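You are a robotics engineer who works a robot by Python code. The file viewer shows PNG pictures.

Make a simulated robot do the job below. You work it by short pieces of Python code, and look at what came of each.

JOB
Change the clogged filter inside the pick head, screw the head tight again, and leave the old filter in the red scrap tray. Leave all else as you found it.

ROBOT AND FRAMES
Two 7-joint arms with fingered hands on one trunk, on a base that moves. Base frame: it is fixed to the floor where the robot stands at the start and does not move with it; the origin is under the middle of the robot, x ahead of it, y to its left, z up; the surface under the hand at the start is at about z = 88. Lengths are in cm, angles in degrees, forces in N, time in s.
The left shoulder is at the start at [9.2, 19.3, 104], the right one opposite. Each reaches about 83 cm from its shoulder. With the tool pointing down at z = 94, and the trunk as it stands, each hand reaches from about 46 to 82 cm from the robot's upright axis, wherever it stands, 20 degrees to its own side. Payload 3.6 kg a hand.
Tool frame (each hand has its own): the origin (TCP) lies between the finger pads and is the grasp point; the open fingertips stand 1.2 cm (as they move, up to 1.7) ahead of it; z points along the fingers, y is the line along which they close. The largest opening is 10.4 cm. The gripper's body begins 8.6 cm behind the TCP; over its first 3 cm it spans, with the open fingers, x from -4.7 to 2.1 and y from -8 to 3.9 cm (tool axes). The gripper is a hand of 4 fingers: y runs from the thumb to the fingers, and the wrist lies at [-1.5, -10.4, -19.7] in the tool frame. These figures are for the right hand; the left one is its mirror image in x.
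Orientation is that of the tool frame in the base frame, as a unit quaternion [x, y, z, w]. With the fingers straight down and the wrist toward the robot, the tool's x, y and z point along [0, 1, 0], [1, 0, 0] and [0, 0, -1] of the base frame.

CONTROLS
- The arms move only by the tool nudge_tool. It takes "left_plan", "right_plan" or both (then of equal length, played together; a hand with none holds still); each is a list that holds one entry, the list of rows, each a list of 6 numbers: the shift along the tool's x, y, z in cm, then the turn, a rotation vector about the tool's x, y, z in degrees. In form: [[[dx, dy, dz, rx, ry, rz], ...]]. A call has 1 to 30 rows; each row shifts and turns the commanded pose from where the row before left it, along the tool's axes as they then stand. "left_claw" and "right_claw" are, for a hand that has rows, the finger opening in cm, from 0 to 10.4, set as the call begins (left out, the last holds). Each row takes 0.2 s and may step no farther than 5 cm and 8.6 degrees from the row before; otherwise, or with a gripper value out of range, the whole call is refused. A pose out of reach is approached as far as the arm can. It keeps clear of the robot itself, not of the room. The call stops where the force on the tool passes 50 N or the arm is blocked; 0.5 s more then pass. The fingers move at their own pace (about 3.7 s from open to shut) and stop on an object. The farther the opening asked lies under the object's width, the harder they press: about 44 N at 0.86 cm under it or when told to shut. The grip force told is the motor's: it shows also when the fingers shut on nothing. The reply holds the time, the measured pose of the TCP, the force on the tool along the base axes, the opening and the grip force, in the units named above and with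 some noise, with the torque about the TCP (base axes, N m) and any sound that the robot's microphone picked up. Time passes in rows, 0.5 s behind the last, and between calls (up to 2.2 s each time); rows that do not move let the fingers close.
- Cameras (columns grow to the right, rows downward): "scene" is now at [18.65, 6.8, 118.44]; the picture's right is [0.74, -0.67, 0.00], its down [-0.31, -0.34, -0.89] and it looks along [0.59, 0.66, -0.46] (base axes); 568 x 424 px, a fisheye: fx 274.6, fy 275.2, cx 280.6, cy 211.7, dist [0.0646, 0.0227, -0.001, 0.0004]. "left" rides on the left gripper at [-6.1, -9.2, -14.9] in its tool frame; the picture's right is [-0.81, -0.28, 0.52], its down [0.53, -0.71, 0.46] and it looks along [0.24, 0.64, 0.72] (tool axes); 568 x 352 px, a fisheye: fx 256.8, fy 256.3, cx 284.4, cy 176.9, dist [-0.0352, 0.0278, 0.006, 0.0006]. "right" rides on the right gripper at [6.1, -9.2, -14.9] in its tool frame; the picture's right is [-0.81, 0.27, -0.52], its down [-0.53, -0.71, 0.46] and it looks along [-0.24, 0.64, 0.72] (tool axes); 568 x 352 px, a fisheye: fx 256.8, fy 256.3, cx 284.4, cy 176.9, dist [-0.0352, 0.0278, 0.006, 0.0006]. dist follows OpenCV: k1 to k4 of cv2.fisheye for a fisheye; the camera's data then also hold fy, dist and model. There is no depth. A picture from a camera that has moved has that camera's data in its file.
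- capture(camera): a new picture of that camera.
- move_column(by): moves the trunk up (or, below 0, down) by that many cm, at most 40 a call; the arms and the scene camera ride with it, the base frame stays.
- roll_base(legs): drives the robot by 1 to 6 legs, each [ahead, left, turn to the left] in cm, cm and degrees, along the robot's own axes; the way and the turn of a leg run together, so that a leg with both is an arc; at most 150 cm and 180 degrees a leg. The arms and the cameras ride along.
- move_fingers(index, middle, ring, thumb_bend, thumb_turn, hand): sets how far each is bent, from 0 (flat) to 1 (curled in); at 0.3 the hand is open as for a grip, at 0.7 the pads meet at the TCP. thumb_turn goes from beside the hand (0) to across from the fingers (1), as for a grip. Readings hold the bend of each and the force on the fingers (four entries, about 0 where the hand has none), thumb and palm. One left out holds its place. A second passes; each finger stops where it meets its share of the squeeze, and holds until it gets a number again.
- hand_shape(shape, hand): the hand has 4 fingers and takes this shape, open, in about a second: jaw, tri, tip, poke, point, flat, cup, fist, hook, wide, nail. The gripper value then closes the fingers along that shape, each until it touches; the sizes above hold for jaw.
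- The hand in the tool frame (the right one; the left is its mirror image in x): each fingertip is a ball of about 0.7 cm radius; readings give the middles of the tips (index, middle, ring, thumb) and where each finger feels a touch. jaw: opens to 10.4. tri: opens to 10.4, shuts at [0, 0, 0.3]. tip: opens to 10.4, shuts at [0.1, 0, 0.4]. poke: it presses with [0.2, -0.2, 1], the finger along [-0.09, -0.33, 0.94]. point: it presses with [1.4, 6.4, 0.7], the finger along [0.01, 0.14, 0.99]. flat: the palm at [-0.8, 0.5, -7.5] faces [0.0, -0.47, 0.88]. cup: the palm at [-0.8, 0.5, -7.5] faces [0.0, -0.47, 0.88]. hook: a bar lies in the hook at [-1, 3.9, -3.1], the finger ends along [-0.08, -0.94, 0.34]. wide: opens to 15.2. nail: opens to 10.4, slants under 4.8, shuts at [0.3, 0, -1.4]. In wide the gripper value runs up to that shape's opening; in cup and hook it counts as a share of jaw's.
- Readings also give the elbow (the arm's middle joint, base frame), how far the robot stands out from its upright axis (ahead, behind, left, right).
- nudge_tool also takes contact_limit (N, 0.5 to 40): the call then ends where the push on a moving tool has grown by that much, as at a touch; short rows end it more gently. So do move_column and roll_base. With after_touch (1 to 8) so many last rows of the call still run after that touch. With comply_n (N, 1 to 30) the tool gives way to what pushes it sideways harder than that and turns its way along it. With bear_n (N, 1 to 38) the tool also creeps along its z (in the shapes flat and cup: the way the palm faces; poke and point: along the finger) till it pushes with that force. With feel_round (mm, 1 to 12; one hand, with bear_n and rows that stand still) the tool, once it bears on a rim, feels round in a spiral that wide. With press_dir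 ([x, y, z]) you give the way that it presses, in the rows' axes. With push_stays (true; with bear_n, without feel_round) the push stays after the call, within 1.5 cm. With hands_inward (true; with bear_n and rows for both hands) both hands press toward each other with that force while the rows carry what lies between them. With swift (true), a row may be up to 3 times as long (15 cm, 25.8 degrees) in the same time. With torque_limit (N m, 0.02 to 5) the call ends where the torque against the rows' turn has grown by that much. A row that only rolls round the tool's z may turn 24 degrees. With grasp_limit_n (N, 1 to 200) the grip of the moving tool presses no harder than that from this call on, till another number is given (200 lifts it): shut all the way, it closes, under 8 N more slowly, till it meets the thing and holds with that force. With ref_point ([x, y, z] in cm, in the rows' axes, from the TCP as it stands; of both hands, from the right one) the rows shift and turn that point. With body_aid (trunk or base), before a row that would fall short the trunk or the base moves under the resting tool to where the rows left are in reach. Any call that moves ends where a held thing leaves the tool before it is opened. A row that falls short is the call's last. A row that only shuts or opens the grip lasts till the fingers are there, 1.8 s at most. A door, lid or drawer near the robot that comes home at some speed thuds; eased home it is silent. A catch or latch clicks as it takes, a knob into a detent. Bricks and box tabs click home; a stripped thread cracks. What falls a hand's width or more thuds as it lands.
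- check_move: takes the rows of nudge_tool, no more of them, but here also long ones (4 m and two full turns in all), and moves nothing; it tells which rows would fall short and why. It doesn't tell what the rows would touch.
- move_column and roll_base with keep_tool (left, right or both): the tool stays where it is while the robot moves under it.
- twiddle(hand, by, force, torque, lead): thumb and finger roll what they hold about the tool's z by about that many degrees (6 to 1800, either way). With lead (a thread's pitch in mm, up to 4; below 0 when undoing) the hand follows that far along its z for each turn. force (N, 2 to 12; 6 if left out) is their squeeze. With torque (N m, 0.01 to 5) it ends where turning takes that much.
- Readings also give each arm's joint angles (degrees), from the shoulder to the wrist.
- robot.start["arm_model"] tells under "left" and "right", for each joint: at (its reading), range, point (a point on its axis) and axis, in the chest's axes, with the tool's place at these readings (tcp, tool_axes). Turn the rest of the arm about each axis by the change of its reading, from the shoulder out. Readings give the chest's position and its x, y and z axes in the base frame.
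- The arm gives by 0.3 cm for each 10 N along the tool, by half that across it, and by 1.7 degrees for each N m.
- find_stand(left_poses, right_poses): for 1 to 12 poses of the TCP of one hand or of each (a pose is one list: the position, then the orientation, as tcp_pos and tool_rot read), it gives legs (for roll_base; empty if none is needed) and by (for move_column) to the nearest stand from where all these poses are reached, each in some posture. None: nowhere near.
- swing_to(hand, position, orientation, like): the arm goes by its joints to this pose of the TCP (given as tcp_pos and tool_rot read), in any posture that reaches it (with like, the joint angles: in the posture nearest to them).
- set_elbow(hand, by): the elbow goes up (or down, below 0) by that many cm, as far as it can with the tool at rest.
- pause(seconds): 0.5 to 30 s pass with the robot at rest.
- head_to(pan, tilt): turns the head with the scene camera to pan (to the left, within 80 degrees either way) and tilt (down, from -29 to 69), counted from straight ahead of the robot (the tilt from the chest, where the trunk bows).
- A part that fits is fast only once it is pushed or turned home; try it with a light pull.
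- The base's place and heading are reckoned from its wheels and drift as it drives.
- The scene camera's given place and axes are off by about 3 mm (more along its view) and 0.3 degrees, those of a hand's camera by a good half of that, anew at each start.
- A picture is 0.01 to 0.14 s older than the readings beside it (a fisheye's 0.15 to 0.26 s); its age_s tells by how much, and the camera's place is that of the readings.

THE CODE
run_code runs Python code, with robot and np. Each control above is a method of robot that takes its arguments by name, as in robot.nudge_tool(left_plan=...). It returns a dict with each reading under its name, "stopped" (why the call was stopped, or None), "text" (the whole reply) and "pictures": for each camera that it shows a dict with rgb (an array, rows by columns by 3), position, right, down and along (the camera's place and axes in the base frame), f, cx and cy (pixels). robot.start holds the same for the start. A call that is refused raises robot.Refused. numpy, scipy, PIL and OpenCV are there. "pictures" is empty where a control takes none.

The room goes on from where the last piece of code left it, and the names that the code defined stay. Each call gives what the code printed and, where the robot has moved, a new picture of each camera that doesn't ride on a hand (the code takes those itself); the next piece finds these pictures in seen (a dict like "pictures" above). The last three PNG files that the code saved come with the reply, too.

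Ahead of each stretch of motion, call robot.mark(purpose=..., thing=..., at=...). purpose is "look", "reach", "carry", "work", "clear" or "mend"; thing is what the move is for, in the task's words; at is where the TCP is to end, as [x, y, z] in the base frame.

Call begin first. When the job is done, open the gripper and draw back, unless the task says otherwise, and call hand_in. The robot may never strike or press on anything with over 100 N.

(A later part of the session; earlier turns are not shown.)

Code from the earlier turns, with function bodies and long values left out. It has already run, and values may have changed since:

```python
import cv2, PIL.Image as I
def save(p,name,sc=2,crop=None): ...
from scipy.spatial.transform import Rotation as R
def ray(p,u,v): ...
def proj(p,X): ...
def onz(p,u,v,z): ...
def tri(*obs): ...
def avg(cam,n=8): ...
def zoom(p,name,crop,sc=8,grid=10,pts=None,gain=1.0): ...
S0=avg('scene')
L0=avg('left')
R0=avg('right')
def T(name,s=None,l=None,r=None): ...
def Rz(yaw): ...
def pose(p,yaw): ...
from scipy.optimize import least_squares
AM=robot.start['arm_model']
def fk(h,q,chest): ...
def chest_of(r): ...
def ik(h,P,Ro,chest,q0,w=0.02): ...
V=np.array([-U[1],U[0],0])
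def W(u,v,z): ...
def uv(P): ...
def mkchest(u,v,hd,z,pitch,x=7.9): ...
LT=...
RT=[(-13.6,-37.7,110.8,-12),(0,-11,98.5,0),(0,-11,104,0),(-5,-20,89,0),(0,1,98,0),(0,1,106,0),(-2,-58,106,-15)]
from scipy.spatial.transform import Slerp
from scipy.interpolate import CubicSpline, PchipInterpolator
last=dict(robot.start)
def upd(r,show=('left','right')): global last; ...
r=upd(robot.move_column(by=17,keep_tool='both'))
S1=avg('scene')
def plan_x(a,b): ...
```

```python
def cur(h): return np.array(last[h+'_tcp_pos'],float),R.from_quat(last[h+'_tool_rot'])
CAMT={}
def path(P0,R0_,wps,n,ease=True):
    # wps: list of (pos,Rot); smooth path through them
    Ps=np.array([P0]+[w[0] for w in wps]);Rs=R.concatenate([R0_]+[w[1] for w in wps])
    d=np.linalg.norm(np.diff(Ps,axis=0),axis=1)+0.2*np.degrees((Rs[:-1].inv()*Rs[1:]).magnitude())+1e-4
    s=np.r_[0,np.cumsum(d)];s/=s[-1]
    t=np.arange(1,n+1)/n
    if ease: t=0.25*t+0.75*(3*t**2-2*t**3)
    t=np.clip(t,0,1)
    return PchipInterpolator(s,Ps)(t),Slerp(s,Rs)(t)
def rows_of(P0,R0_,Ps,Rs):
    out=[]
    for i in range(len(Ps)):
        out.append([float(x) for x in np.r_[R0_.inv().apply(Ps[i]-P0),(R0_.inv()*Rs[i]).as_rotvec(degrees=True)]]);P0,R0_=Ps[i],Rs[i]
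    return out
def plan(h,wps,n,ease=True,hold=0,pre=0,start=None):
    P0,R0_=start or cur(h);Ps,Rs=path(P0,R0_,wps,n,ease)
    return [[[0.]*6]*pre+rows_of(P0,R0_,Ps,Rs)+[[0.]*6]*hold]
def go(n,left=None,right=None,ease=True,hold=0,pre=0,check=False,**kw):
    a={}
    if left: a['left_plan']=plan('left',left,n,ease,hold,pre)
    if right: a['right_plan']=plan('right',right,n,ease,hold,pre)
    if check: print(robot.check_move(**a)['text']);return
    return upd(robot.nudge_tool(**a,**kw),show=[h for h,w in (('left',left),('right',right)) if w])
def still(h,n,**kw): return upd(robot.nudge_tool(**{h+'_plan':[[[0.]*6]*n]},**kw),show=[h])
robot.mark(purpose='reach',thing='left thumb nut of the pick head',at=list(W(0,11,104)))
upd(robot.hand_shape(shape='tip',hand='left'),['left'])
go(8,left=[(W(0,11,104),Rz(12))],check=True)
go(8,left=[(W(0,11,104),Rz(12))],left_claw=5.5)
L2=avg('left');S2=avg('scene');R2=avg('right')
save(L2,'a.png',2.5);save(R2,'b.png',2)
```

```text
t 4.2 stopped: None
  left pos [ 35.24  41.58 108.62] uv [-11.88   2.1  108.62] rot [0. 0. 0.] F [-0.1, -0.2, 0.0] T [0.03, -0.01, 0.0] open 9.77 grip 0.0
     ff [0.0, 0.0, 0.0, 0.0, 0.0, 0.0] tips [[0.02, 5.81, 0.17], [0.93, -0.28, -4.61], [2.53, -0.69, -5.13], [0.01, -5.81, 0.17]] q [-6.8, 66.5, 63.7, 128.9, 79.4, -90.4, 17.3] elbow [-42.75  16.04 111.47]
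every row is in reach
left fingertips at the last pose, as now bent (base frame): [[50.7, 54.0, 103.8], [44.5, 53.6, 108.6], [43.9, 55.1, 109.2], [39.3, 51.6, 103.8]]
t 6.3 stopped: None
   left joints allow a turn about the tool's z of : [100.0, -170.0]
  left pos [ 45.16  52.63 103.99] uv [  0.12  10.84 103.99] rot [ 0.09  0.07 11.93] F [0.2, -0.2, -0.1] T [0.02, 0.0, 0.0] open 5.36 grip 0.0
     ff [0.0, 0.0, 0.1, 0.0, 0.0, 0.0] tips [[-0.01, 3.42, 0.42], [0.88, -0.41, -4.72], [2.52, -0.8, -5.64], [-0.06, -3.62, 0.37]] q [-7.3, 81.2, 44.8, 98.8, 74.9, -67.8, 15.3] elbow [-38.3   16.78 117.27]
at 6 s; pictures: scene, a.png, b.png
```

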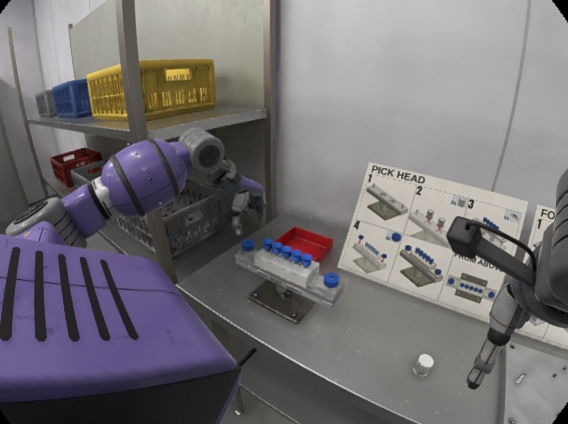

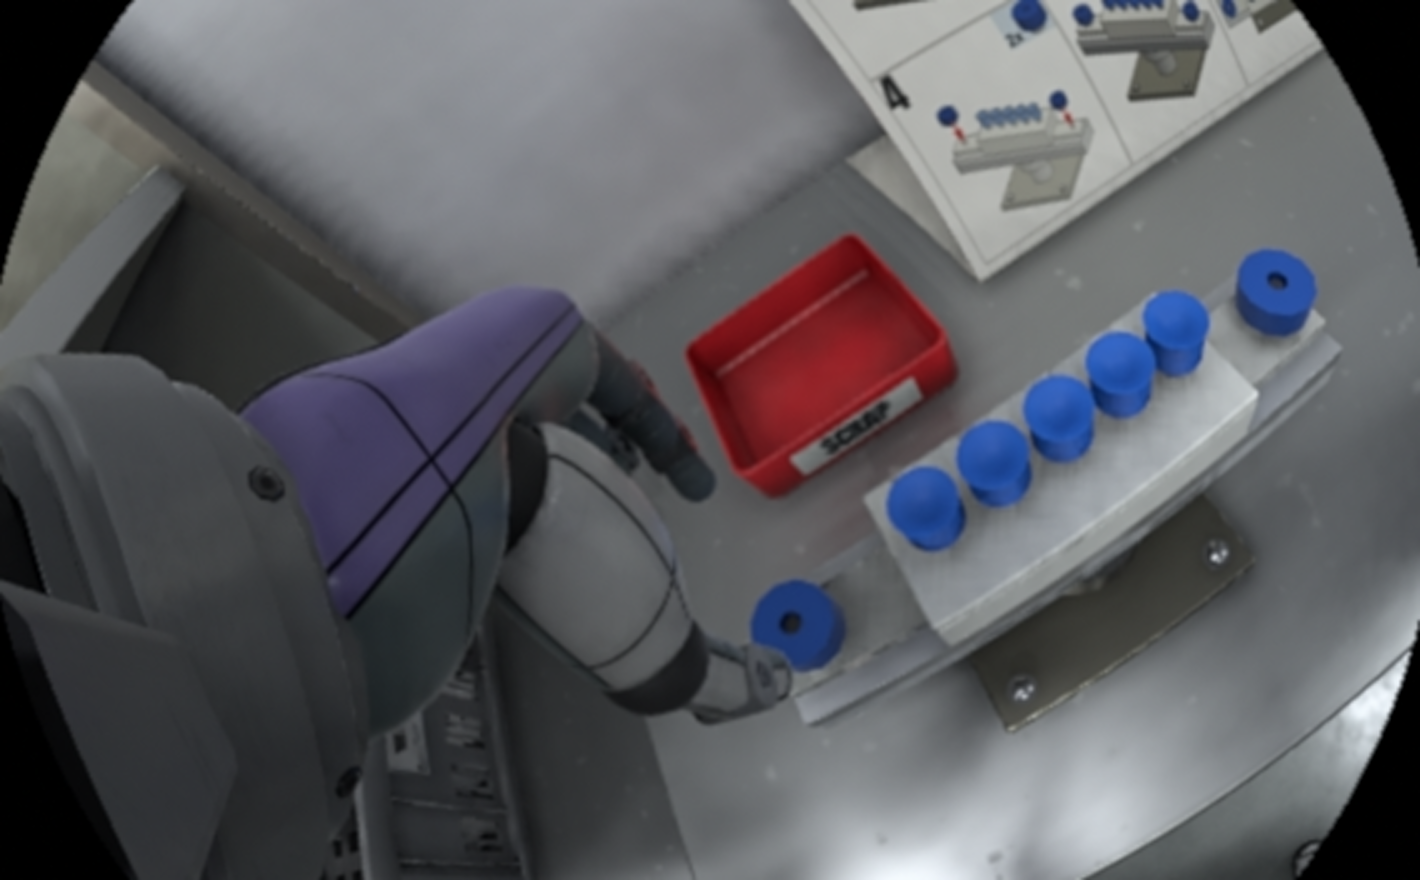

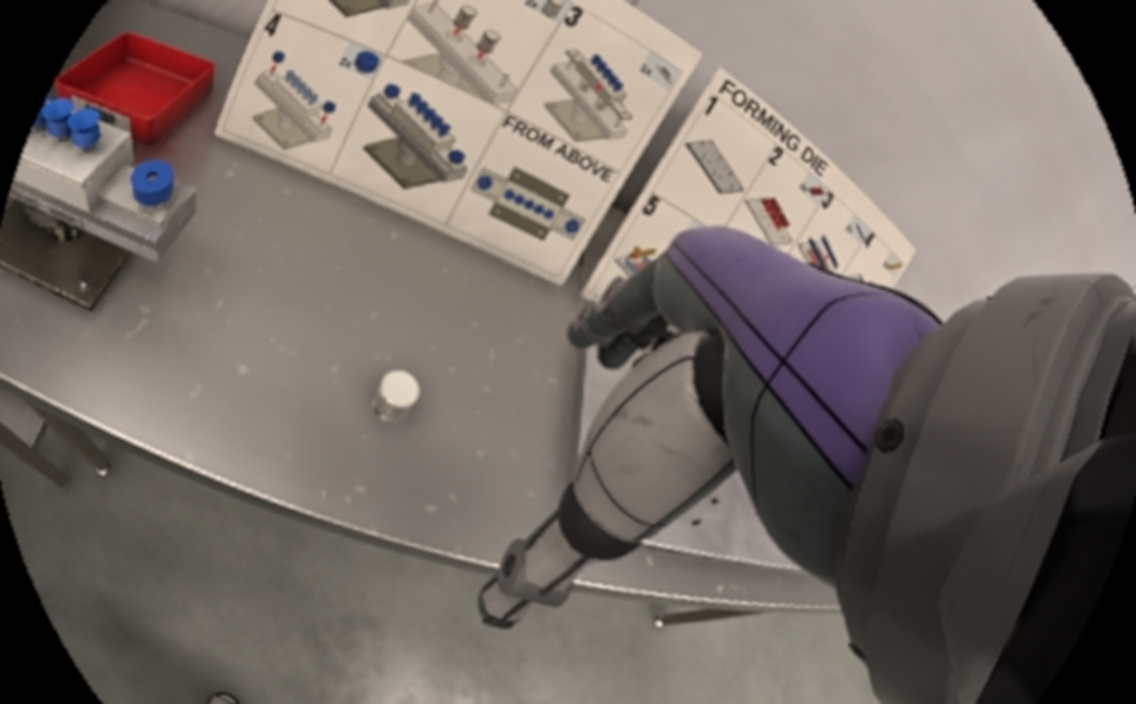

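```python
def ik_el(h,P,Ro,chest,q0,ez):
    rg=np.array(AM[h]['range'])
    def f(q):
        p,Rr,pts=fk(h,q,chest)
        return np.r_[p-P,20*R.from_matrix(Ro.T@Rr).as_rotvec(),0.1*(pts[3][2]-ez),0.001*(q-q0)]
    s=least_squares(f,np.clip(q0,rg[:,0]+.5,rg[:,1]-.5),bounds=(rg[:,0],rg[:,1]),max_nfev=80)
    return s.x,np.linalg.norm(s.fun[:6])
ch=mkchest(-54,-16,12,121.6,24.6,4.6)
for t in [(0,11,104,0),(0,11,98.5,0),(-8,16,89,0),(0,3,99,-20),(0,-3,99,-20),(17,6,91,-10),(-3,-34,90,-30)]:
    print(t)
    for ez in (118,113,108,103):
        q,e=ik_el('left',W(*t[:3]),Rz(12+t[3]).as_matrix(),ch,np.array(last['left_joint angles']),ez)
        print('  ',q.round(),round(e,2),uv(fk('left',q,ch)[2][3]))
```

```text
(0, 11, 104, 0)
   [-66. 113.  96. 112.  65. -70.  49.] 0.0 [-32.68  30.82 120.92]
   [-66. 113.  96. 112.  65. -70.  49.] 0.01 [-32.68  30.82 120.92]
   [-66. 113.  96. 112.  65. -70.  49.] 0.01 [-32.68  30.82 120.92]
   [-66. 113.  96. 112.  65. -70.  49.] 0.02 [-32.68  30.82 120.92]
(0, 11, 98.5, 0)
   [-66. 113.  86. 112.  59. -61.  54.] 0.0 [-32.72  30.84 120.4 ]
   [-66. 113.  86. 112.  59. -61.  54.] 0.01 [-32.73  30.84 120.4 ]
   [-66. 113.  86. 112.  59. -61.  54.] 0.01 [-32.73  30.85 120.4 ]
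   [-66. 113.  86. 112.  59. -61.  54.] 0.02 [-32.73  30.85 120.4 ]
(-8, 16, 89, 0)
   [-66.  99.  66. 121.  42. -46.  62.] 0.0 [-39.93  33.62 119.51]
   [-66.  99.  66. 121.  42. -46.  62.] 0.01 [-39.93  33.62 119.51]
   [-66.  99.  66. 121.  42. -46.  62.] 0.01 [-39.93  33.62 119.51]
   [-66.  99.  66. 121.  42. -46.  62.] 0.02 [-39.93  33.62 119.51]
(0, 3, 99, -20)
   [-66. 120.  87. 112.  66. -56.  39.] 0.0 [-29.38  28.76 120.42]
   [-66. 120.  87. 112.  66. -56.  39.] 0.01 [-29.38  28.76 120.42]
   [-66. 120.  87. 112.  66. -56.  39.] 0.01 [-29.38  28.76 120.42]
   [-66. 120.  87. 112.  66. -56.  39.] 0.02 [-29.38  28.76 120.42]
(0, -3, 99, -20)
   [-66. 129.  87. 112.  61. -60.  49.] 0.0 [-25.75  25.74 120.38]
   [-66. 129.  87. 112.  61. -60.  49.] 0.01 [-25.76  25.74 120.38]
   [-66. 129.  87. 112.  61. -60.  49.] 0.01 [-25.76  25.74 120.38]
   [-66. 129.  87. 112.  61. -60.  49.] 0.02 [-25.76  25.74 120.38]
(17, 6, 91, -10)
   [-66. 147.  68.  59.  87. -35.  23.] 0.52 [-19.96  17.98 119.41]
   [-66. 147.  68.  59.  87. -35.  23.] 0.52 [-19.96  17.98 119.41]
   [-66. 147.  68.  59.  87. -35.  23.] 0.52 [-19.96  17.98 119.41]
   [-66. 147.  68.  59.  87. -35.  23.] 0.52 [-19.96  17.98 119.41]
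(-3, -34, 90, -30)
   [-66. 147.  70. 114.  35. -34.  80.] 14.65 [-19.94  17.95 119.5 ]
   [-66. 147.  70. 114.  35. -34.  80.] 14.65 [-19.94  17.95 119.49]
   [-66. 147.  70. 114.  35. -34.  80.] 14.65 [-19.94  17.95 119.49]
   [-66. 147.  70. 114.  35. -34.  80.] 14.65 [-19.94  17.95 119.49]
at 6 s; pictures: none, as the robot has not moved
```

```python
def track(h,q,seq):
    out=[];q=np.array(q,float);rg=np.array(AM[h]['range'])
    for P,Ro,ch in seq:
        for it in range(3):
            def f(q):
                p,Rr,pts=fk(h,q,ch);return np.r_[p-P,30*R.from_matrix(Rr@Ro.T).as_rotvec()]
            f0=f(q);J=np.array([(f(q+np.eye(7)[i]*.01)-f0)/.01 for i in range(7)]).T
            q=np.clip(q-J.T@np.linalg.solve(J@J.T+1e-4*np.eye(6),f0),rg[:,0],rg[:,1])
        out.append((q.copy(),np.linalg.norm(f(q)),uv(fk(h,q,ch)[2][3])))
    return out
ch0=chest_of(last);P=W(0,11,104);Ro=Rz(12).as_matrix()
for ez in (117,112,108,105):
    q,e=ik_el('left',P,Ro,ch0,np.array(last['left_joint angles']),ez);print(ez,q.round(),e)
    seq=[(P,Ro,mkchest(-55.3+1.3*s,-31.3+15.3*s,12*s,121.6,24.6,4.6)) for s in np.linspace(0,1,20)]
    o=track('left',q,seq);print('   ->',o[-1]);q=o[-1][0];pr_=np.array((0,11,104,0))
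    for t in [(0,11,98.5,0),(-8,16,89,0),(0,3,99,-20),(17,6,91,-10),(-3,-34,90,-30),(0,-3,99,-20)]:
        seq=[(W(*x[:3]),Rz(12+x[3]).as_matrix(),ch) for x in np.linspace(pr_,t,15)];pr_=np.array(t)
        o=track('left',q,seq);q=o[-1][0];print('     ',t,q.round(),round(o[-1][1],2),o[-1][2])
```

```text
117 [ -6.  81.  44.  99.  74. -68.  15.] 3.671747680822433e-05
   -> (array([-22.09, 121.5 ,  40.54, 112.13,  73.79, -48.32,  58.34]), np.float64(1.657028726605039e-07), array([-33.03,  28.87, 131.44]))
      (0, 11, 98.5, 0) [-30. 122.  39. 112.  64. -44.  66.] 0.0 [-31.57  28.73 129.54]
      (-8, 16, 89, 0) [-37. 105.  32. 121.  39. -40.  72.] 0.0 [-38.15  33.05 123.13]
      (0, 3, 99, -20) [-30. 132.  39. 112.  72. -32.  52.] 0.0 [-28.36  25.41 131.8 ]
      (17, 6, 91, -10) [-60. 147.  54.  56. 101. -30.  20.] 4.97 [-20.09  18.28 121.52]
      (-3, -34, 90, -30) [-66. 147.  77. 101.  44. -66.  80.] 30.56 [-19.88  17.87 119.84]
      (0, -3, 99, -20) [-61. 129.  80. 112.  62. -57.  51.] 0.0 [-25.67  25.62 122.05]
112 [ 21.  72.  28.  99.  66. -79.  11.] 0.000461774854084914
   -> (array([ 72.25,  51.58, -27.58, 112.12,  50.27, -92.95,  34.21]), np.float64(5.788220625035733e-08), array([-30.74,  26.87, 108.91]))
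      (0, 11, 98.5, 0) [ 64.  52. -29. 112.  46. -85.  35.] 0.0 [-32.72  27.1  106.9 ]
      (-8, 16, 89, 0) [ 32.  70. -20. 121.  43. -61.  42.] 0.0 [-43.31  32.27 109.72]
      (0, 3, 99, -20) [ 70.  46. -34. 112.  52. -84.  22.] 0.0 [-29.6   24.4  106.23]
      (17, 6, 91, -10) [ 84.  24. -40.  56.  43. -63.   5.] 0.0 [-21.35  14.47 107.8 ]
      (-3, -34, 90, -30) [ 74.  -6. -61.  83.  20. -80.  37.] 0.0 [-23.2   -2.29 101.88]
      (0, -3, 99, -20) [ 71.  35. -36. 112.  44. -90.  26.] 0.0 [-26.81  19.93 104.26]
108 [ 33.  63.  26.  99.  58. -89.   6.] 0.0005351336337438852
   -> (array([ 67.86,  44.72, -18.68, 112.13,  44.9 , -98.87,  28.79]), np.float64(5.131829072959229e-08), array([-29.93,  24.55, 106.04]))
      (0, 11, 98.5, 0) [ 60.  45. -19. 112.  41. -91.  29.] 0.0 [-32.34  24.7  103.75]
      (-8, 16, 89, 0) [ 25.  56.  -5. 121.  41. -72.  30.] 0.0 [-44.42  29.01 103.2 ]
      (0, 3, 99, -20) [ 65.  40. -26. 112.  48. -89.  17.] 0.0 [-29.47  22.24 103.63]
      (17, 6, 91, -10) [ 82.  22. -32.  56.  38. -65.   2.] 0.0 [-21.41  13.37 106.82]
      (-3, -34, 90, -30) [ 70.  -8. -56.  83.  15. -82.  32.] 0.0 [-24.63  -3.49 100.53]
      (0, -3, 99, -20) [ 67.  30. -28. 112.  40. -95.  21.] 0.0 [-27.02  17.43 101.84]
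105 [ 41.  54.  28.  99.  50. -97.   0.] 0.0006855692334590759
   -> (array([  65.11,   36.76,  -10.69,  112.13,   38.21, -104.72,   22.05]), np.float64(4.536393214367812e-08), array([-28.96,  21.5 , 103.38]))
      (0, 11, 98.5, 0) [ 57.  37. -11. 112.  35. -97.  21.] 0.0 [-31.74  21.51 100.82]
      (-8, 16, 89, 0) [ 25.  42.   4. 121.  36. -81.  18.] 0.0 [-44.38  24.48  97.94]
      (0, 3, 99, -20) [ 62.  33. -18. 112.  43. -95.  12.] 0.0 [-29.25  19.32 101.08]
      (17, 6, 91, -10) [ 80.  19. -24.  56.  32. -68.  -1.] 0.0 [-21.43  12.03 105.9 ]
      (-3, -34, 90, -30) [ 66. -11. -50.  83.  10. -83.  26.] 0.0 [-26.28  -5.01  99.33]
      (0, -3, 99, -20) [  63.   23.  -21.  112.   34. -100.   14.] 0.0 [-27.25  14.27  99.63]
at 6 s; pictures: none, as the robot has not moved
```

```python
robot.mark(purpose='reach',thing='right thumb nut of the pick head',at=list(W(0,-11,104)))
upd(robot.set_elbow(hand='left',by=-6),['left'])
r=upd(robot.roll_base(legs=[[-0.3,15.3,11.9]],keep_tool='left'))
print(r['robot x, y, heading'],r['chest position'],r['chest axes'])
r=upd(robot.head_to(pan=10,tilt=22),[])
```

```text
t 7.8 stopped: None
  left pos [ 44.93  52.86 103.99] uv [ -0.06  11.12 103.99] rot [ 0.16 -0.02 11.93] F [0.9, 0.0, -0.1] T [0.01, 0.03, 0.01] open 5.36 grip 0.0
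     ff [0.0, 0.0, 0.0, 0.1, 0.0, 0.1] tips [[-0.01, 3.42, 0.42], [0.88, -0.41, -4.72], [2.52, -0.8, -5.64], [-0.06, -3.62, 0.37]] q [24.4, 69.8, 26.8, 98.8, 64.8, -81.5, 10.0] elbow [-36.5   15.27 111.19]
t 11.6 stopped: None
  left pos [ 45.33  52.53 104.06] uv [  0.26  10.71 104.06] rot [ 0.34  0.13 11.77] F [-0.3, -0.2, -0.1] T [0.02, 0.02, -0.01] open 5.36 grip 0.0
     ff [0.0, 0.0, 0.0, 0.0, 0.0, 0.0] tips [[-0.01, 3.42, 0.42], [0.88, -0.41, -4.72], [2.52, -0.8, -5.64], [-0.06, -3.62, 0.37]] q [71.4, 49.9, -25.3, 112.0, 49.1, -94.9, 32.8] elbow [-30.14  26.45 108.07]
  right pos [ 38.8   25.92 110.9 ] uv [-11.66 -13.96 110.9 ] rot [ 0.    0.   11.61] F [-0.7, -0.8, -0.6] T [0.02, 0.02, 0.01] open 10.36 grip 0.0
     ff [0.1, 0.0, 0.1, 0.0, 0.0, 0.1] tips [[0.57, 5.84, 0.26], [-1.13, 5.79, 0.38], [-2.7, 5.93, 0.04], [0.02, -5.81, 0.21]] q [127.1, 20.8, -81.6, 122.9, -110.0, 101.6, -81.6] elbow [-18.15 -44.07 127.65]
[-1.86, 15.71, 11.6] [2.41, 16.14, 121.6] [[0.8903, 0.1825, -0.4172], [-0.2007, 0.9797, 0.0004], [0.4088, 0.0834, 0.9088]]
t 13.0 stopped: None
at 13 s; pictures: scene
```

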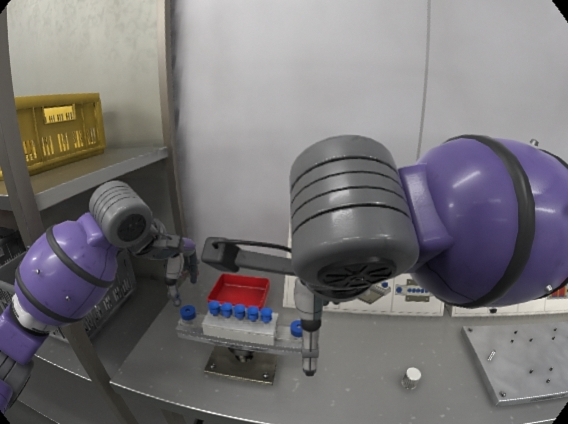

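```python
L3=avg('left');S3=avg('scene');R3=avg('right')
zoom(R3,'a.png',(0,0,568,352),2,50,pts=[W(0,-11,99.3),W(0,11,99.3)])
upd(robot.hand_shape(shape='tip',hand='right'),[])
go(8,right=[(W(0,-11,104),Rz(12))],right_claw=5.5)
L4=avg('left');S4=avg('scene');R4=avg('right')
zoom(R4,'b.png',(0,0,568,352),2,50,pts=[W(0,-11,99.3),W(0,11,99.3)])
zoom(L4,'c.png',(0,0,568,352),2,50,pts=[W(0,-11,99.3),W(0,11,99.3)])
```

```text
t 13.9 stopped: None
t 16.0 stopped: None
   right joints allow a turn about the tool's z of : [90.0, -60.0]
  right pos [ 49.58  31.45 103.96] uv [  0.04 -10.79 103.96] rot [-0.09 -0.07 12.18] F [-0.2, -0.1, 0.8] T [0.0, -0.01, -0.04] open 5.52 grip 0.0
     ff [0.1, 0.1, 0.1, 0.1, 0.1, 0.0] tips [[0.03, 3.38, 0.39], [-0.93, -0.3, -4.68], [-2.52, -0.69, -5.47], [0.01, -3.56, 0.25]] q [121.8, 14.7, -92.9, 98.1, -120.4, 84.0, -94.7] elbow [-16.71 -40.76 124.13]
at 16 s; pictures: scene, a.png, b.png, c.png
```

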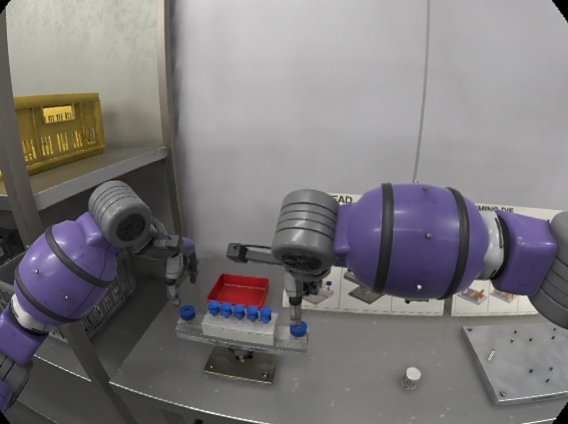

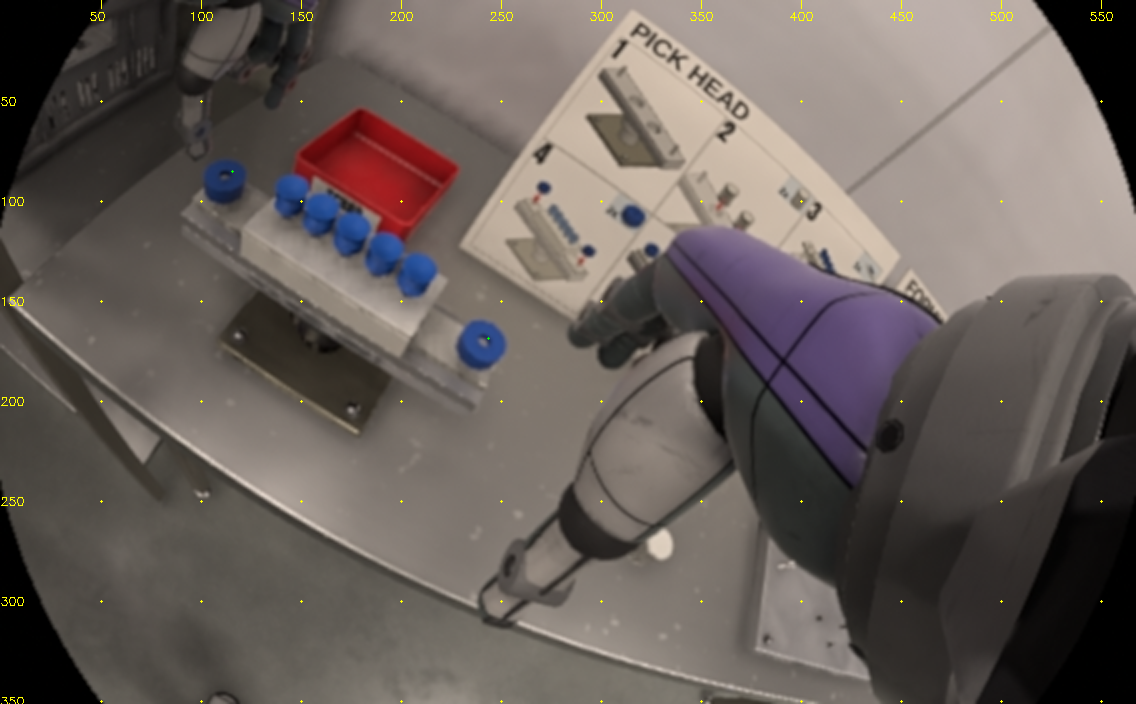

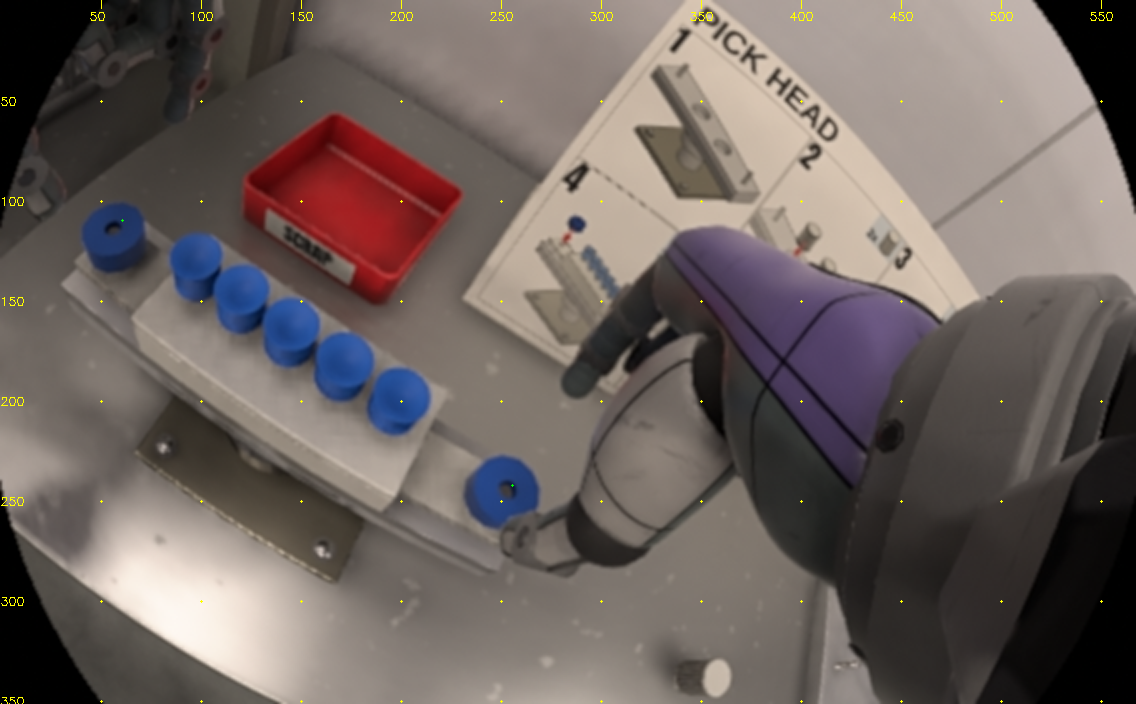

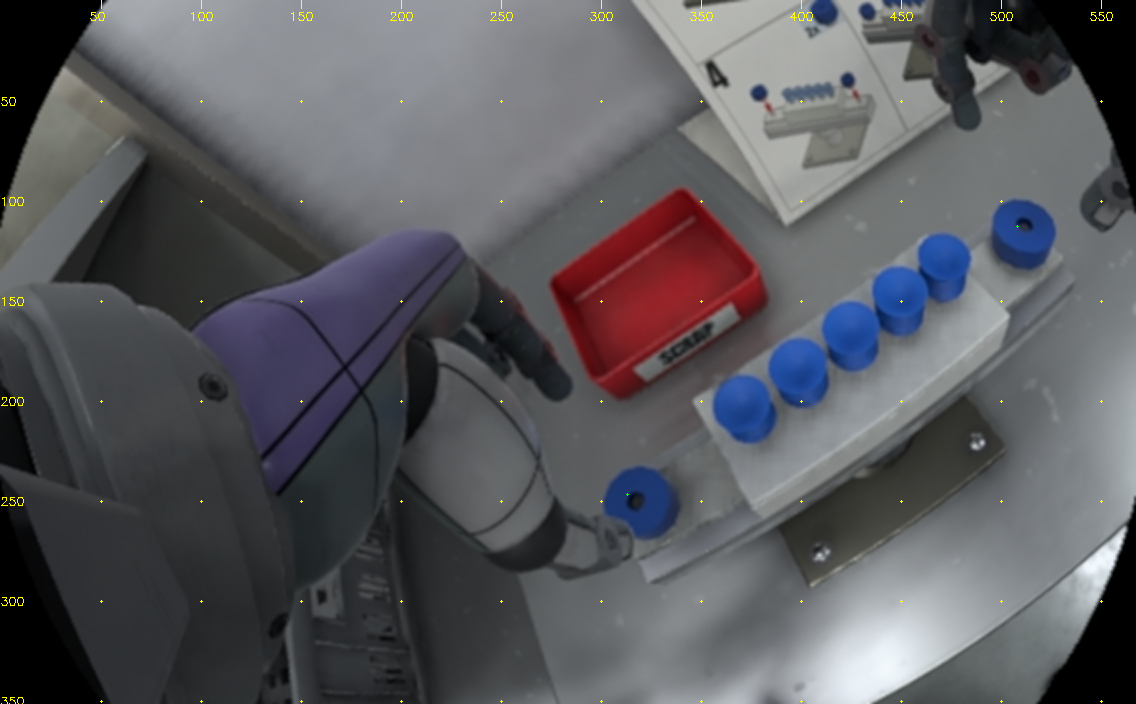

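```python
def tiles(items,name,rad=20,sc=9,cols=4,gain=1.3):
    ims=[]
    for it in items:
        p,u,v=it[:3];u=int(round(u));v=int(round(v));H,Wd=p['rgb'].shape[:2]
        u=min(max(u,rad),Wd-rad);v=min(max(v,rad),H-rad)
        zoom(p,'_t.jpg',(u-rad,v-rad,u+rad,v+rad),sc,10 if rad>12 else 5,pts=it[3] if len(it)>3 else None,gain=gain)
        ims.append(np.array(I.open('_t.jpg')))
    while len(ims)%cols: ims.append(ims[0]*0)
    I.fromarray(np.vstack([np.hstack(ims[i:i+cols]) for i in range(0,len(ims),cols)])).save(name)
tiles([(L4,320,250),(L4,511,115),(R4,251,245),(R4,56,117),(R3,240,171),(R3,112,89),(L2,319,250),(L2,510,116),(S4,188,312),(S4,299,328),(R4,352,332),(S4,411,377)],'a.png',20,9)
zoom(L4,'b.png',(300,95,545,300),5,10,gain=1.2)
zoom(R4,'c.png',(25,95,275,300),5,10,gain=1.2)
```

```text
at 16 s; pictures: a.png, b.png, c.png
```

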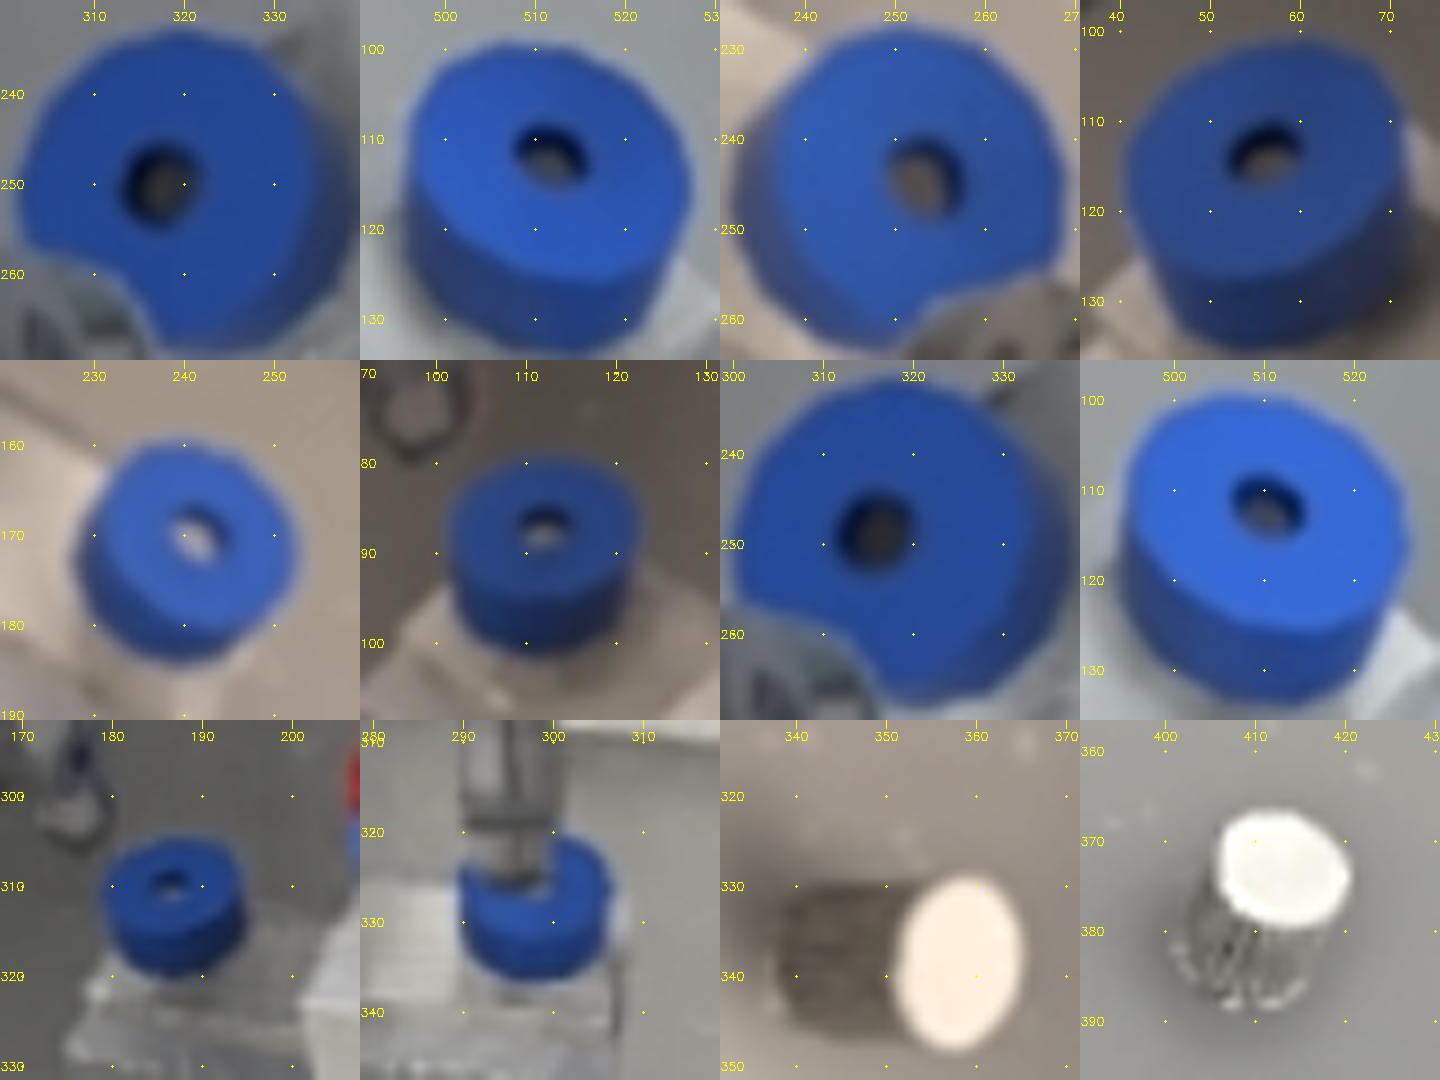

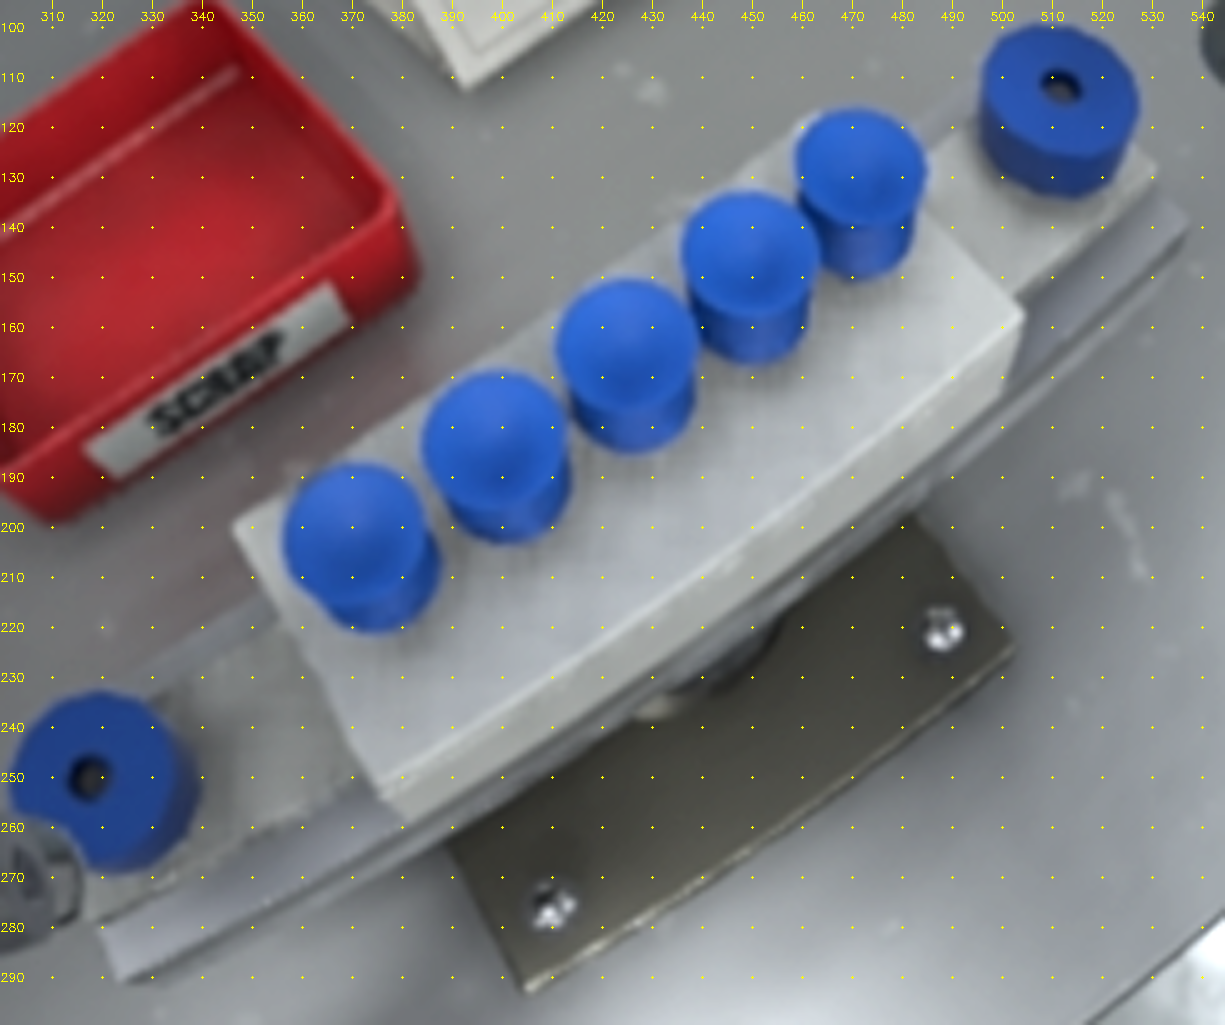

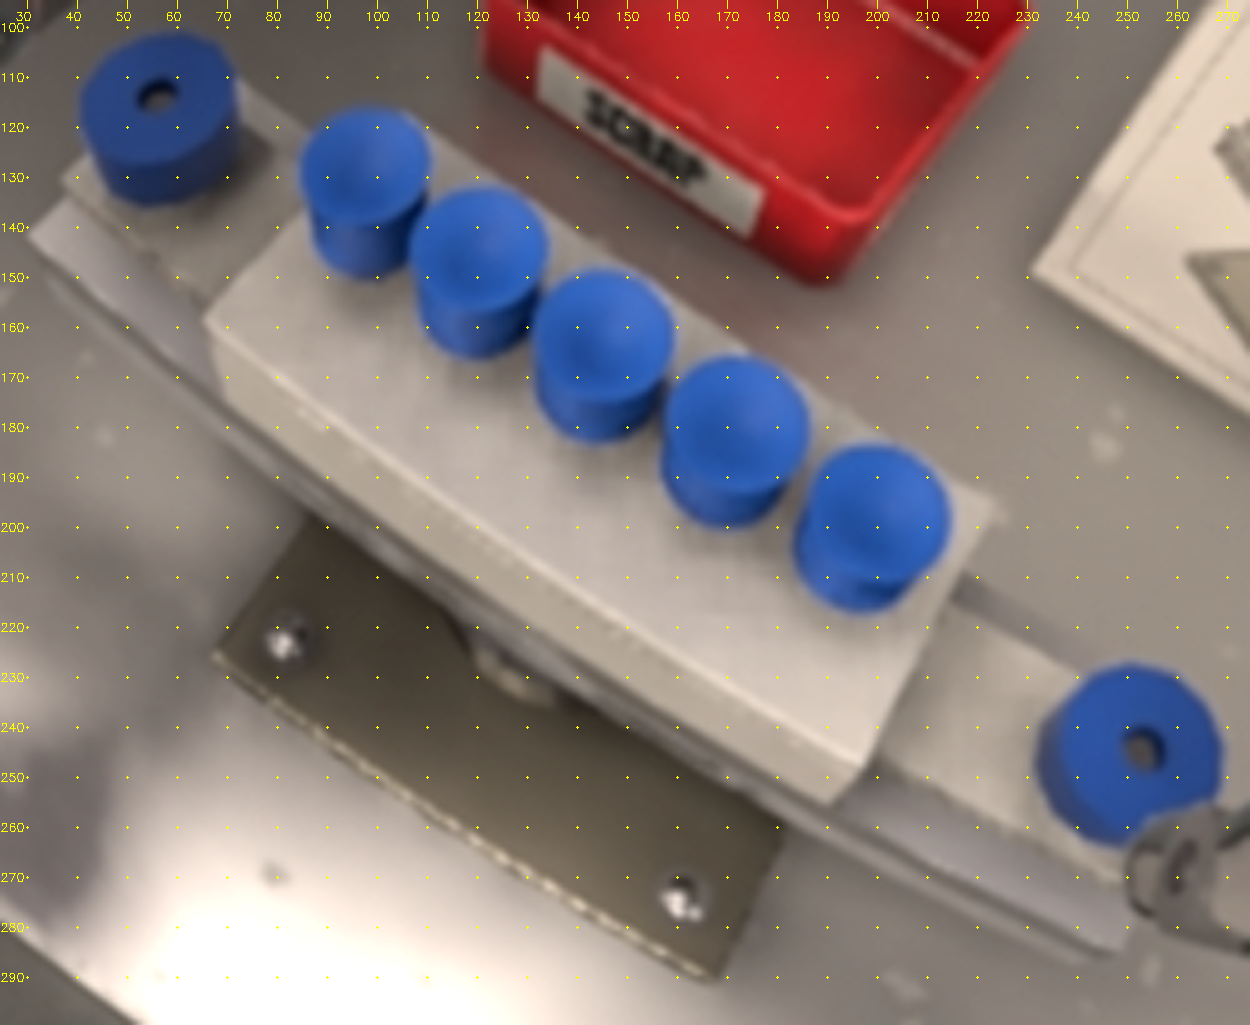

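```python
PICS={'S0':S0,'L0':L0,'R0':R0,'S1':S1,'L2':L2,'R3':R3,'S4':S4,'L4':L4,'R4':R4}
PRE={'S0','L0','R0','S1','L2'}
OBS={
'nR':{'S0':(324.2,206.3),'L0':(357.7,115.8),'R0':(75.5,87.3),'S1':(331,277.3),'L2':(510.5,112),'R3':(241.7,169.8),'L4':(511.8,112),'R4':(253.3,244.4)},
'nL':{'S0':(225.7,178.4),'S1':(247.6,242.4),'L2':(315.9,248.6),'R3':(112,87.2),'L4':(317.5,250.2),'R4':(56.1,113.7),'S4':(186.6,309.7)},
'c1':{'S0':(247.3,171.2),'L4':(370.3,201.6),'R4':(97.8,127.8)},
'c2':{'S0':(257.7,173.7),'L4':(398.5,182.5),'R4':(120.6,144.3)},
'c3':{'S0':(268.7,176.4),'L4':(425,163.3),'R4':(145.2,161.7)},
'c4':{'S0':(280.5,179.4),'L0':(301,148),'R0':(28.3,53.8),'L4':(449.6,144.9),'R4':(171.9,179.8)},
'c5':{'S0':(293,182.6),'L0':(315.7,134),'R0':(41.5,58.8),'L4':(471.7,127.7),'R4':(200.2,197.8)},
'covNR':{'S0':(292.5,206),'L0':(348,149),'R0':(40.5,90.5),'S1':(306,276.5),'L4':(504.5,157.5),'R4':(198,248)},
'covNL':{'S0':(231,187.5),'L4':(374.5,252.5),'R4':(65.3,158.5)},
'barNR':{'L0':(388,129),'R0':(77,120.5),'L4':(537.5,138),'R4':(248.5,285.3)},
'barNL':{'L4':(323.5,291.3),'R4':(30,141.5)},
'plR':{'S0':(282,268.5),'L0':(385,198),'R0':(45,151.5),'S1':(296.7,321.7),'L4':(502.5,224),'R4':(167.5,290.3)},
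'plL':{'S0':(224.5,242.5),'L0':(315.5,259),'L4':(404.5,292.7),'R4':(66.8,225.5)},
'card':{'L0':(301,132),'R0':(106.5,66.7),'S1':(336.5,266.5),'L4':(393,112.5),'R4':(231,148.5)},
'speck':{'R0':(114.5,86),'S0':(344.3,230.7),'S1':(346.2,281.3),'L4':(430,113),'R4':(245.5,184)},
'fN':{'S0':(451.2,310.2),'L0':(469.2,71.7),'R0':(199.5,193.7),'R4':(358.2,338.5),'S4':(413.1,373)},
}
def corr(p,e):
    A=np.array([p['right'],p['down'],p['along']]).T
    u_,s_,vt=np.linalg.svd(A);A=u_@vt
    q=dict(p);q['position']=p['position']+A@e[:3];B=A@R.from_rotvec(e[3:6],degrees=True).as_matrix()
    q['right'],q['down'],q['along']=B.T;return q
def drift(p,d):
    Rr=R.from_euler('z',d[2],degrees=True);q=dict(p);q['position']=Rr.apply(p['position'])+[d[0],d[1],0]
    for k in('right','down','along'):q[k]=Rr.apply(p[k])
    return q
def bundle(extra=None):
    names=list(OBS);pn=list(PICS)
    X0=np.array([tri(*[(PICS[k],*v) for k,v in OBS[n].items()])[0] for n in names])
    def unpack(x):
        E=dict(zip('SLR',x[:18].reshape(3,6)));d=x[18:21];pe=x[21:21+6*len(pn)].reshape(-1,6);X=dict(zip(names,x[21+6*len(pn):].reshape(-1,3)));return E,d,pe,X
    def f(x,show=False):
        E,d,pe,X=unpack(x);res=[]
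        for i,k in enumerate(pn):
            p=corr(PICS[k],E[k[0]]+pe[i])
            if k in PRE:p=drift(p,d)
            ns=[n for n in names if k in OBS[n]]
            e=proj(p,[X[n] for n in ns])-np.array([OBS[n][k] for n in ns]);res.append(e.ravel()/0.35)
            if show:print(k,np.sqrt((e**2).mean()).round(2),pe[i])
        res+=[E['S']/[.3,.3,.5,.3,.3,.3],E['L']/[.17,.17,.25,.17,.17,.17],E['R']/[.17,.17,.25,.17,.17,.17],d/[.5,.5,.5],(pe/[.04,.04,.04,.07,.07,.07]).ravel()]
        res.append(np.array([X['nR'][2]-X['nL'][2],X['c1'][2]-X['c5'][2],X['plR'][2]-X['plL'][2]])/0.04)
        if extra: res.append(extra(E,X))
        return np.concatenate(res)
    s=least_squares(f,np.r_[np.zeros(21+6*len(pn)),X0.ravel()],loss='soft_l1',max_nfev=30);f(s.x,True)
    return unpack(s.x)
E,dr,pe,X=bundle();print(E,dr)
for n in X:print(n,X[n],uv(X[n]))
print(np.linalg.norm(X['nR']-X['nL']))
```

```text
S0 0.15 [-0.    0.    0.01 -0.01 -0.01 -0.01]
L0 0.46 [ 0.01  0.01 -0.   -0.02  0.03  0.02]
R0 0.25 [ 0.   -0.02 -0.02  0.07 -0.03  0.02]
S1 0.22 [ 0.   -0.01  0.    0.05  0.01  0.  ]
L2 0.07 [ 0.02 -0.01 -0.01  0.01  0.03 -0.02]
R3 0.15 [ 0.01  0.03  0.01 -0.05  0.03 -0.  ]
S4 0.08 [-0.    0.01 -0.01 -0.03 -0.   -0.01]
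L4 0.21 [-0.02  0.    0.01  0.   -0.14  0.02]
R4 0.31 [-0.01 -0.    0.01 -0.01 -0.   -0.02]
{'S': array([-0.37,  0.03, -0.16, -0.07, -0.04, -0.15]), 'L': array([ 0.04,  0.02,  0.06, -0.  , -0.07,  0.18]), 'R': array([ 0.32,  0.01,  0.02, -0.02, -0.01, -0.04])} [-0.08 -0.25 -0.1 ]
nR [49.5  31.03 99.22] [ -0.13 -11.19  99.22]
nL [44.61 52.56 99.23] [-0.43 10.89 99.23]
c1 [ 45.93  46.68 101.92] [ -0.37   4.86 101.92]
c2 [ 46.48  44.21 101.93] [ -0.34   2.33 101.93]
c3 [ 47.02  41.77 101.95] [ -0.32  -0.17 101.95]
c4 [ 47.57  39.31 101.95] [ -0.29  -2.69 101.95]
c5 [ 48.16  36.88 101.92] [ -0.23  -5.19 101.92]
covNR [45.88 34.56 99.21] [-2.94 -6.98 99.21]
covNL [42.89 47.83 99.16] [-3.1   6.62 99.16]
barNR [47.25 28.47 96.22] [ -2.86 -13.23  96.22]
barNL [41.41 53.77 96.41] [-3.31 12.74 96.41]
plR [42.9  33.72 88.59] [-6.03 -7.18 88.59]
plL [39.8  47.25 88.59] [-6.24  6.7  88.59]
card [64.94 40.16 88.37] [16.87 -5.47 88.37]
speck [62.27 34.81 87.81] [ 13.15 -10.14  87.81]
fN [51.47  7.92 91.12] [ -3.01 -34.2   91.12]
22.078568884594794
at 16 s; pictures: none, as the robot has not moved
```

```python
def cc(p,k): return corr(p,E[k])
def circ(c,r,n=36): a=np.linspace(0,2*np.pi,n,endpoint=False);return np.array(c)+r*np.c_[np.cos(a),np.sin(a),0*a]
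def sph(p,c,r,n=30):
    d=c-p['position'];d/=np.linalg.norm(d);a=np.cross(d,[0.1,0.2,1]);a/=np.linalg.norm(a);b=np.cross(d,a);t=np.linspace(0,2*np.pi,n,endpoint=False)
    return np.vstack([c,c+r*(np.outer(np.cos(t),a)+np.outer(np.sin(t),b))])
def tipsW(h,r=None):
    r=r or last;return np.array(r[h+'_tcp_pos'])+R.from_quat(r[h+'_tool_rot']).apply(r[h+'_fingertips'])
it=[]
for p,h,i in [(cc(L4,'L'),'left',0),(cc(R4,'R'),'right',0),(cc(L4,'L'),'right',0),(cc(R4,'R'),'left',0),(cc(L4,'L'),'left',3),(cc(R4,'R'),'right',3),(cc(L4,'L'),'right',3),(cc(R4,'R'),'left',3),(cc(S4,'S'),'left',0),(cc(S4,'S'),'left',3),(cc(S4,'S'),'right',3),(cc(R3,'R'),'left',0)]:
    c=tipsW(h)[i];u,v=proj(p,c)[0];it.append((p,u,v,sph(p,c,0.7)));print(h,i,u,v)
tiles(it,'a.png',20,9)
for h,p in (('left',L4),('right',R4)):
    P,Rr=cur(h);print(Rr.inv().apply(p['position']-P),[Rr.inv().apply(p[k]).round(4).tolist() for k in('right','down','along')])
it=[]
for p in (cc(L4,'L'),cc(R4,'R'),cc(S4,'S'),drift(cc(S0,'S'),dr)):
    for n in('nL','nR'):
        u,v=proj(p,X[n]-[0,0,.6])[0];it.append((p,u,v,np.vstack([circ(X[n],1.5),circ(X[n]-[0,0,1.4],1.5)])))
tiles(it,'b.png',22,8)
```

```text
left 0 275.67499355922615 193.27797351089674
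right 0 286.40606464153575 191.0896769759822
right 0 482.83003553127065 57.9148329369812
left 0 86.16722656715342 53.706002197323556
left 3 303.81735477604553 271.84354295503533
right 3 259.428168372484 268.16799017099436
right 3 549.5331584364267 102.8622503233846
left 3 20.218871715374632 98.21124416348549
left 0 192.03041158848578 280.02314901018275
left 3 175.76052973587872 301.74776707021465
right 3 294.25185578437305 320.9974233855457
left 0 135.55273782631153 49.575685821155105
[ -6.26  -9.15 -14.89] [[-0.811, -0.2785, 0.5145], [0.5336, -0.7129, 0.4551], [0.24, 0.6435, 0.7268]]
[  6.11  -9.29 -14.89] [[-0.8106, 0.2735, -0.5179], [-0.532, -0.7136, 0.4558], [-0.245, 0.645, 0.7239]]
at 16 s; pictures: a.png, b.png
```

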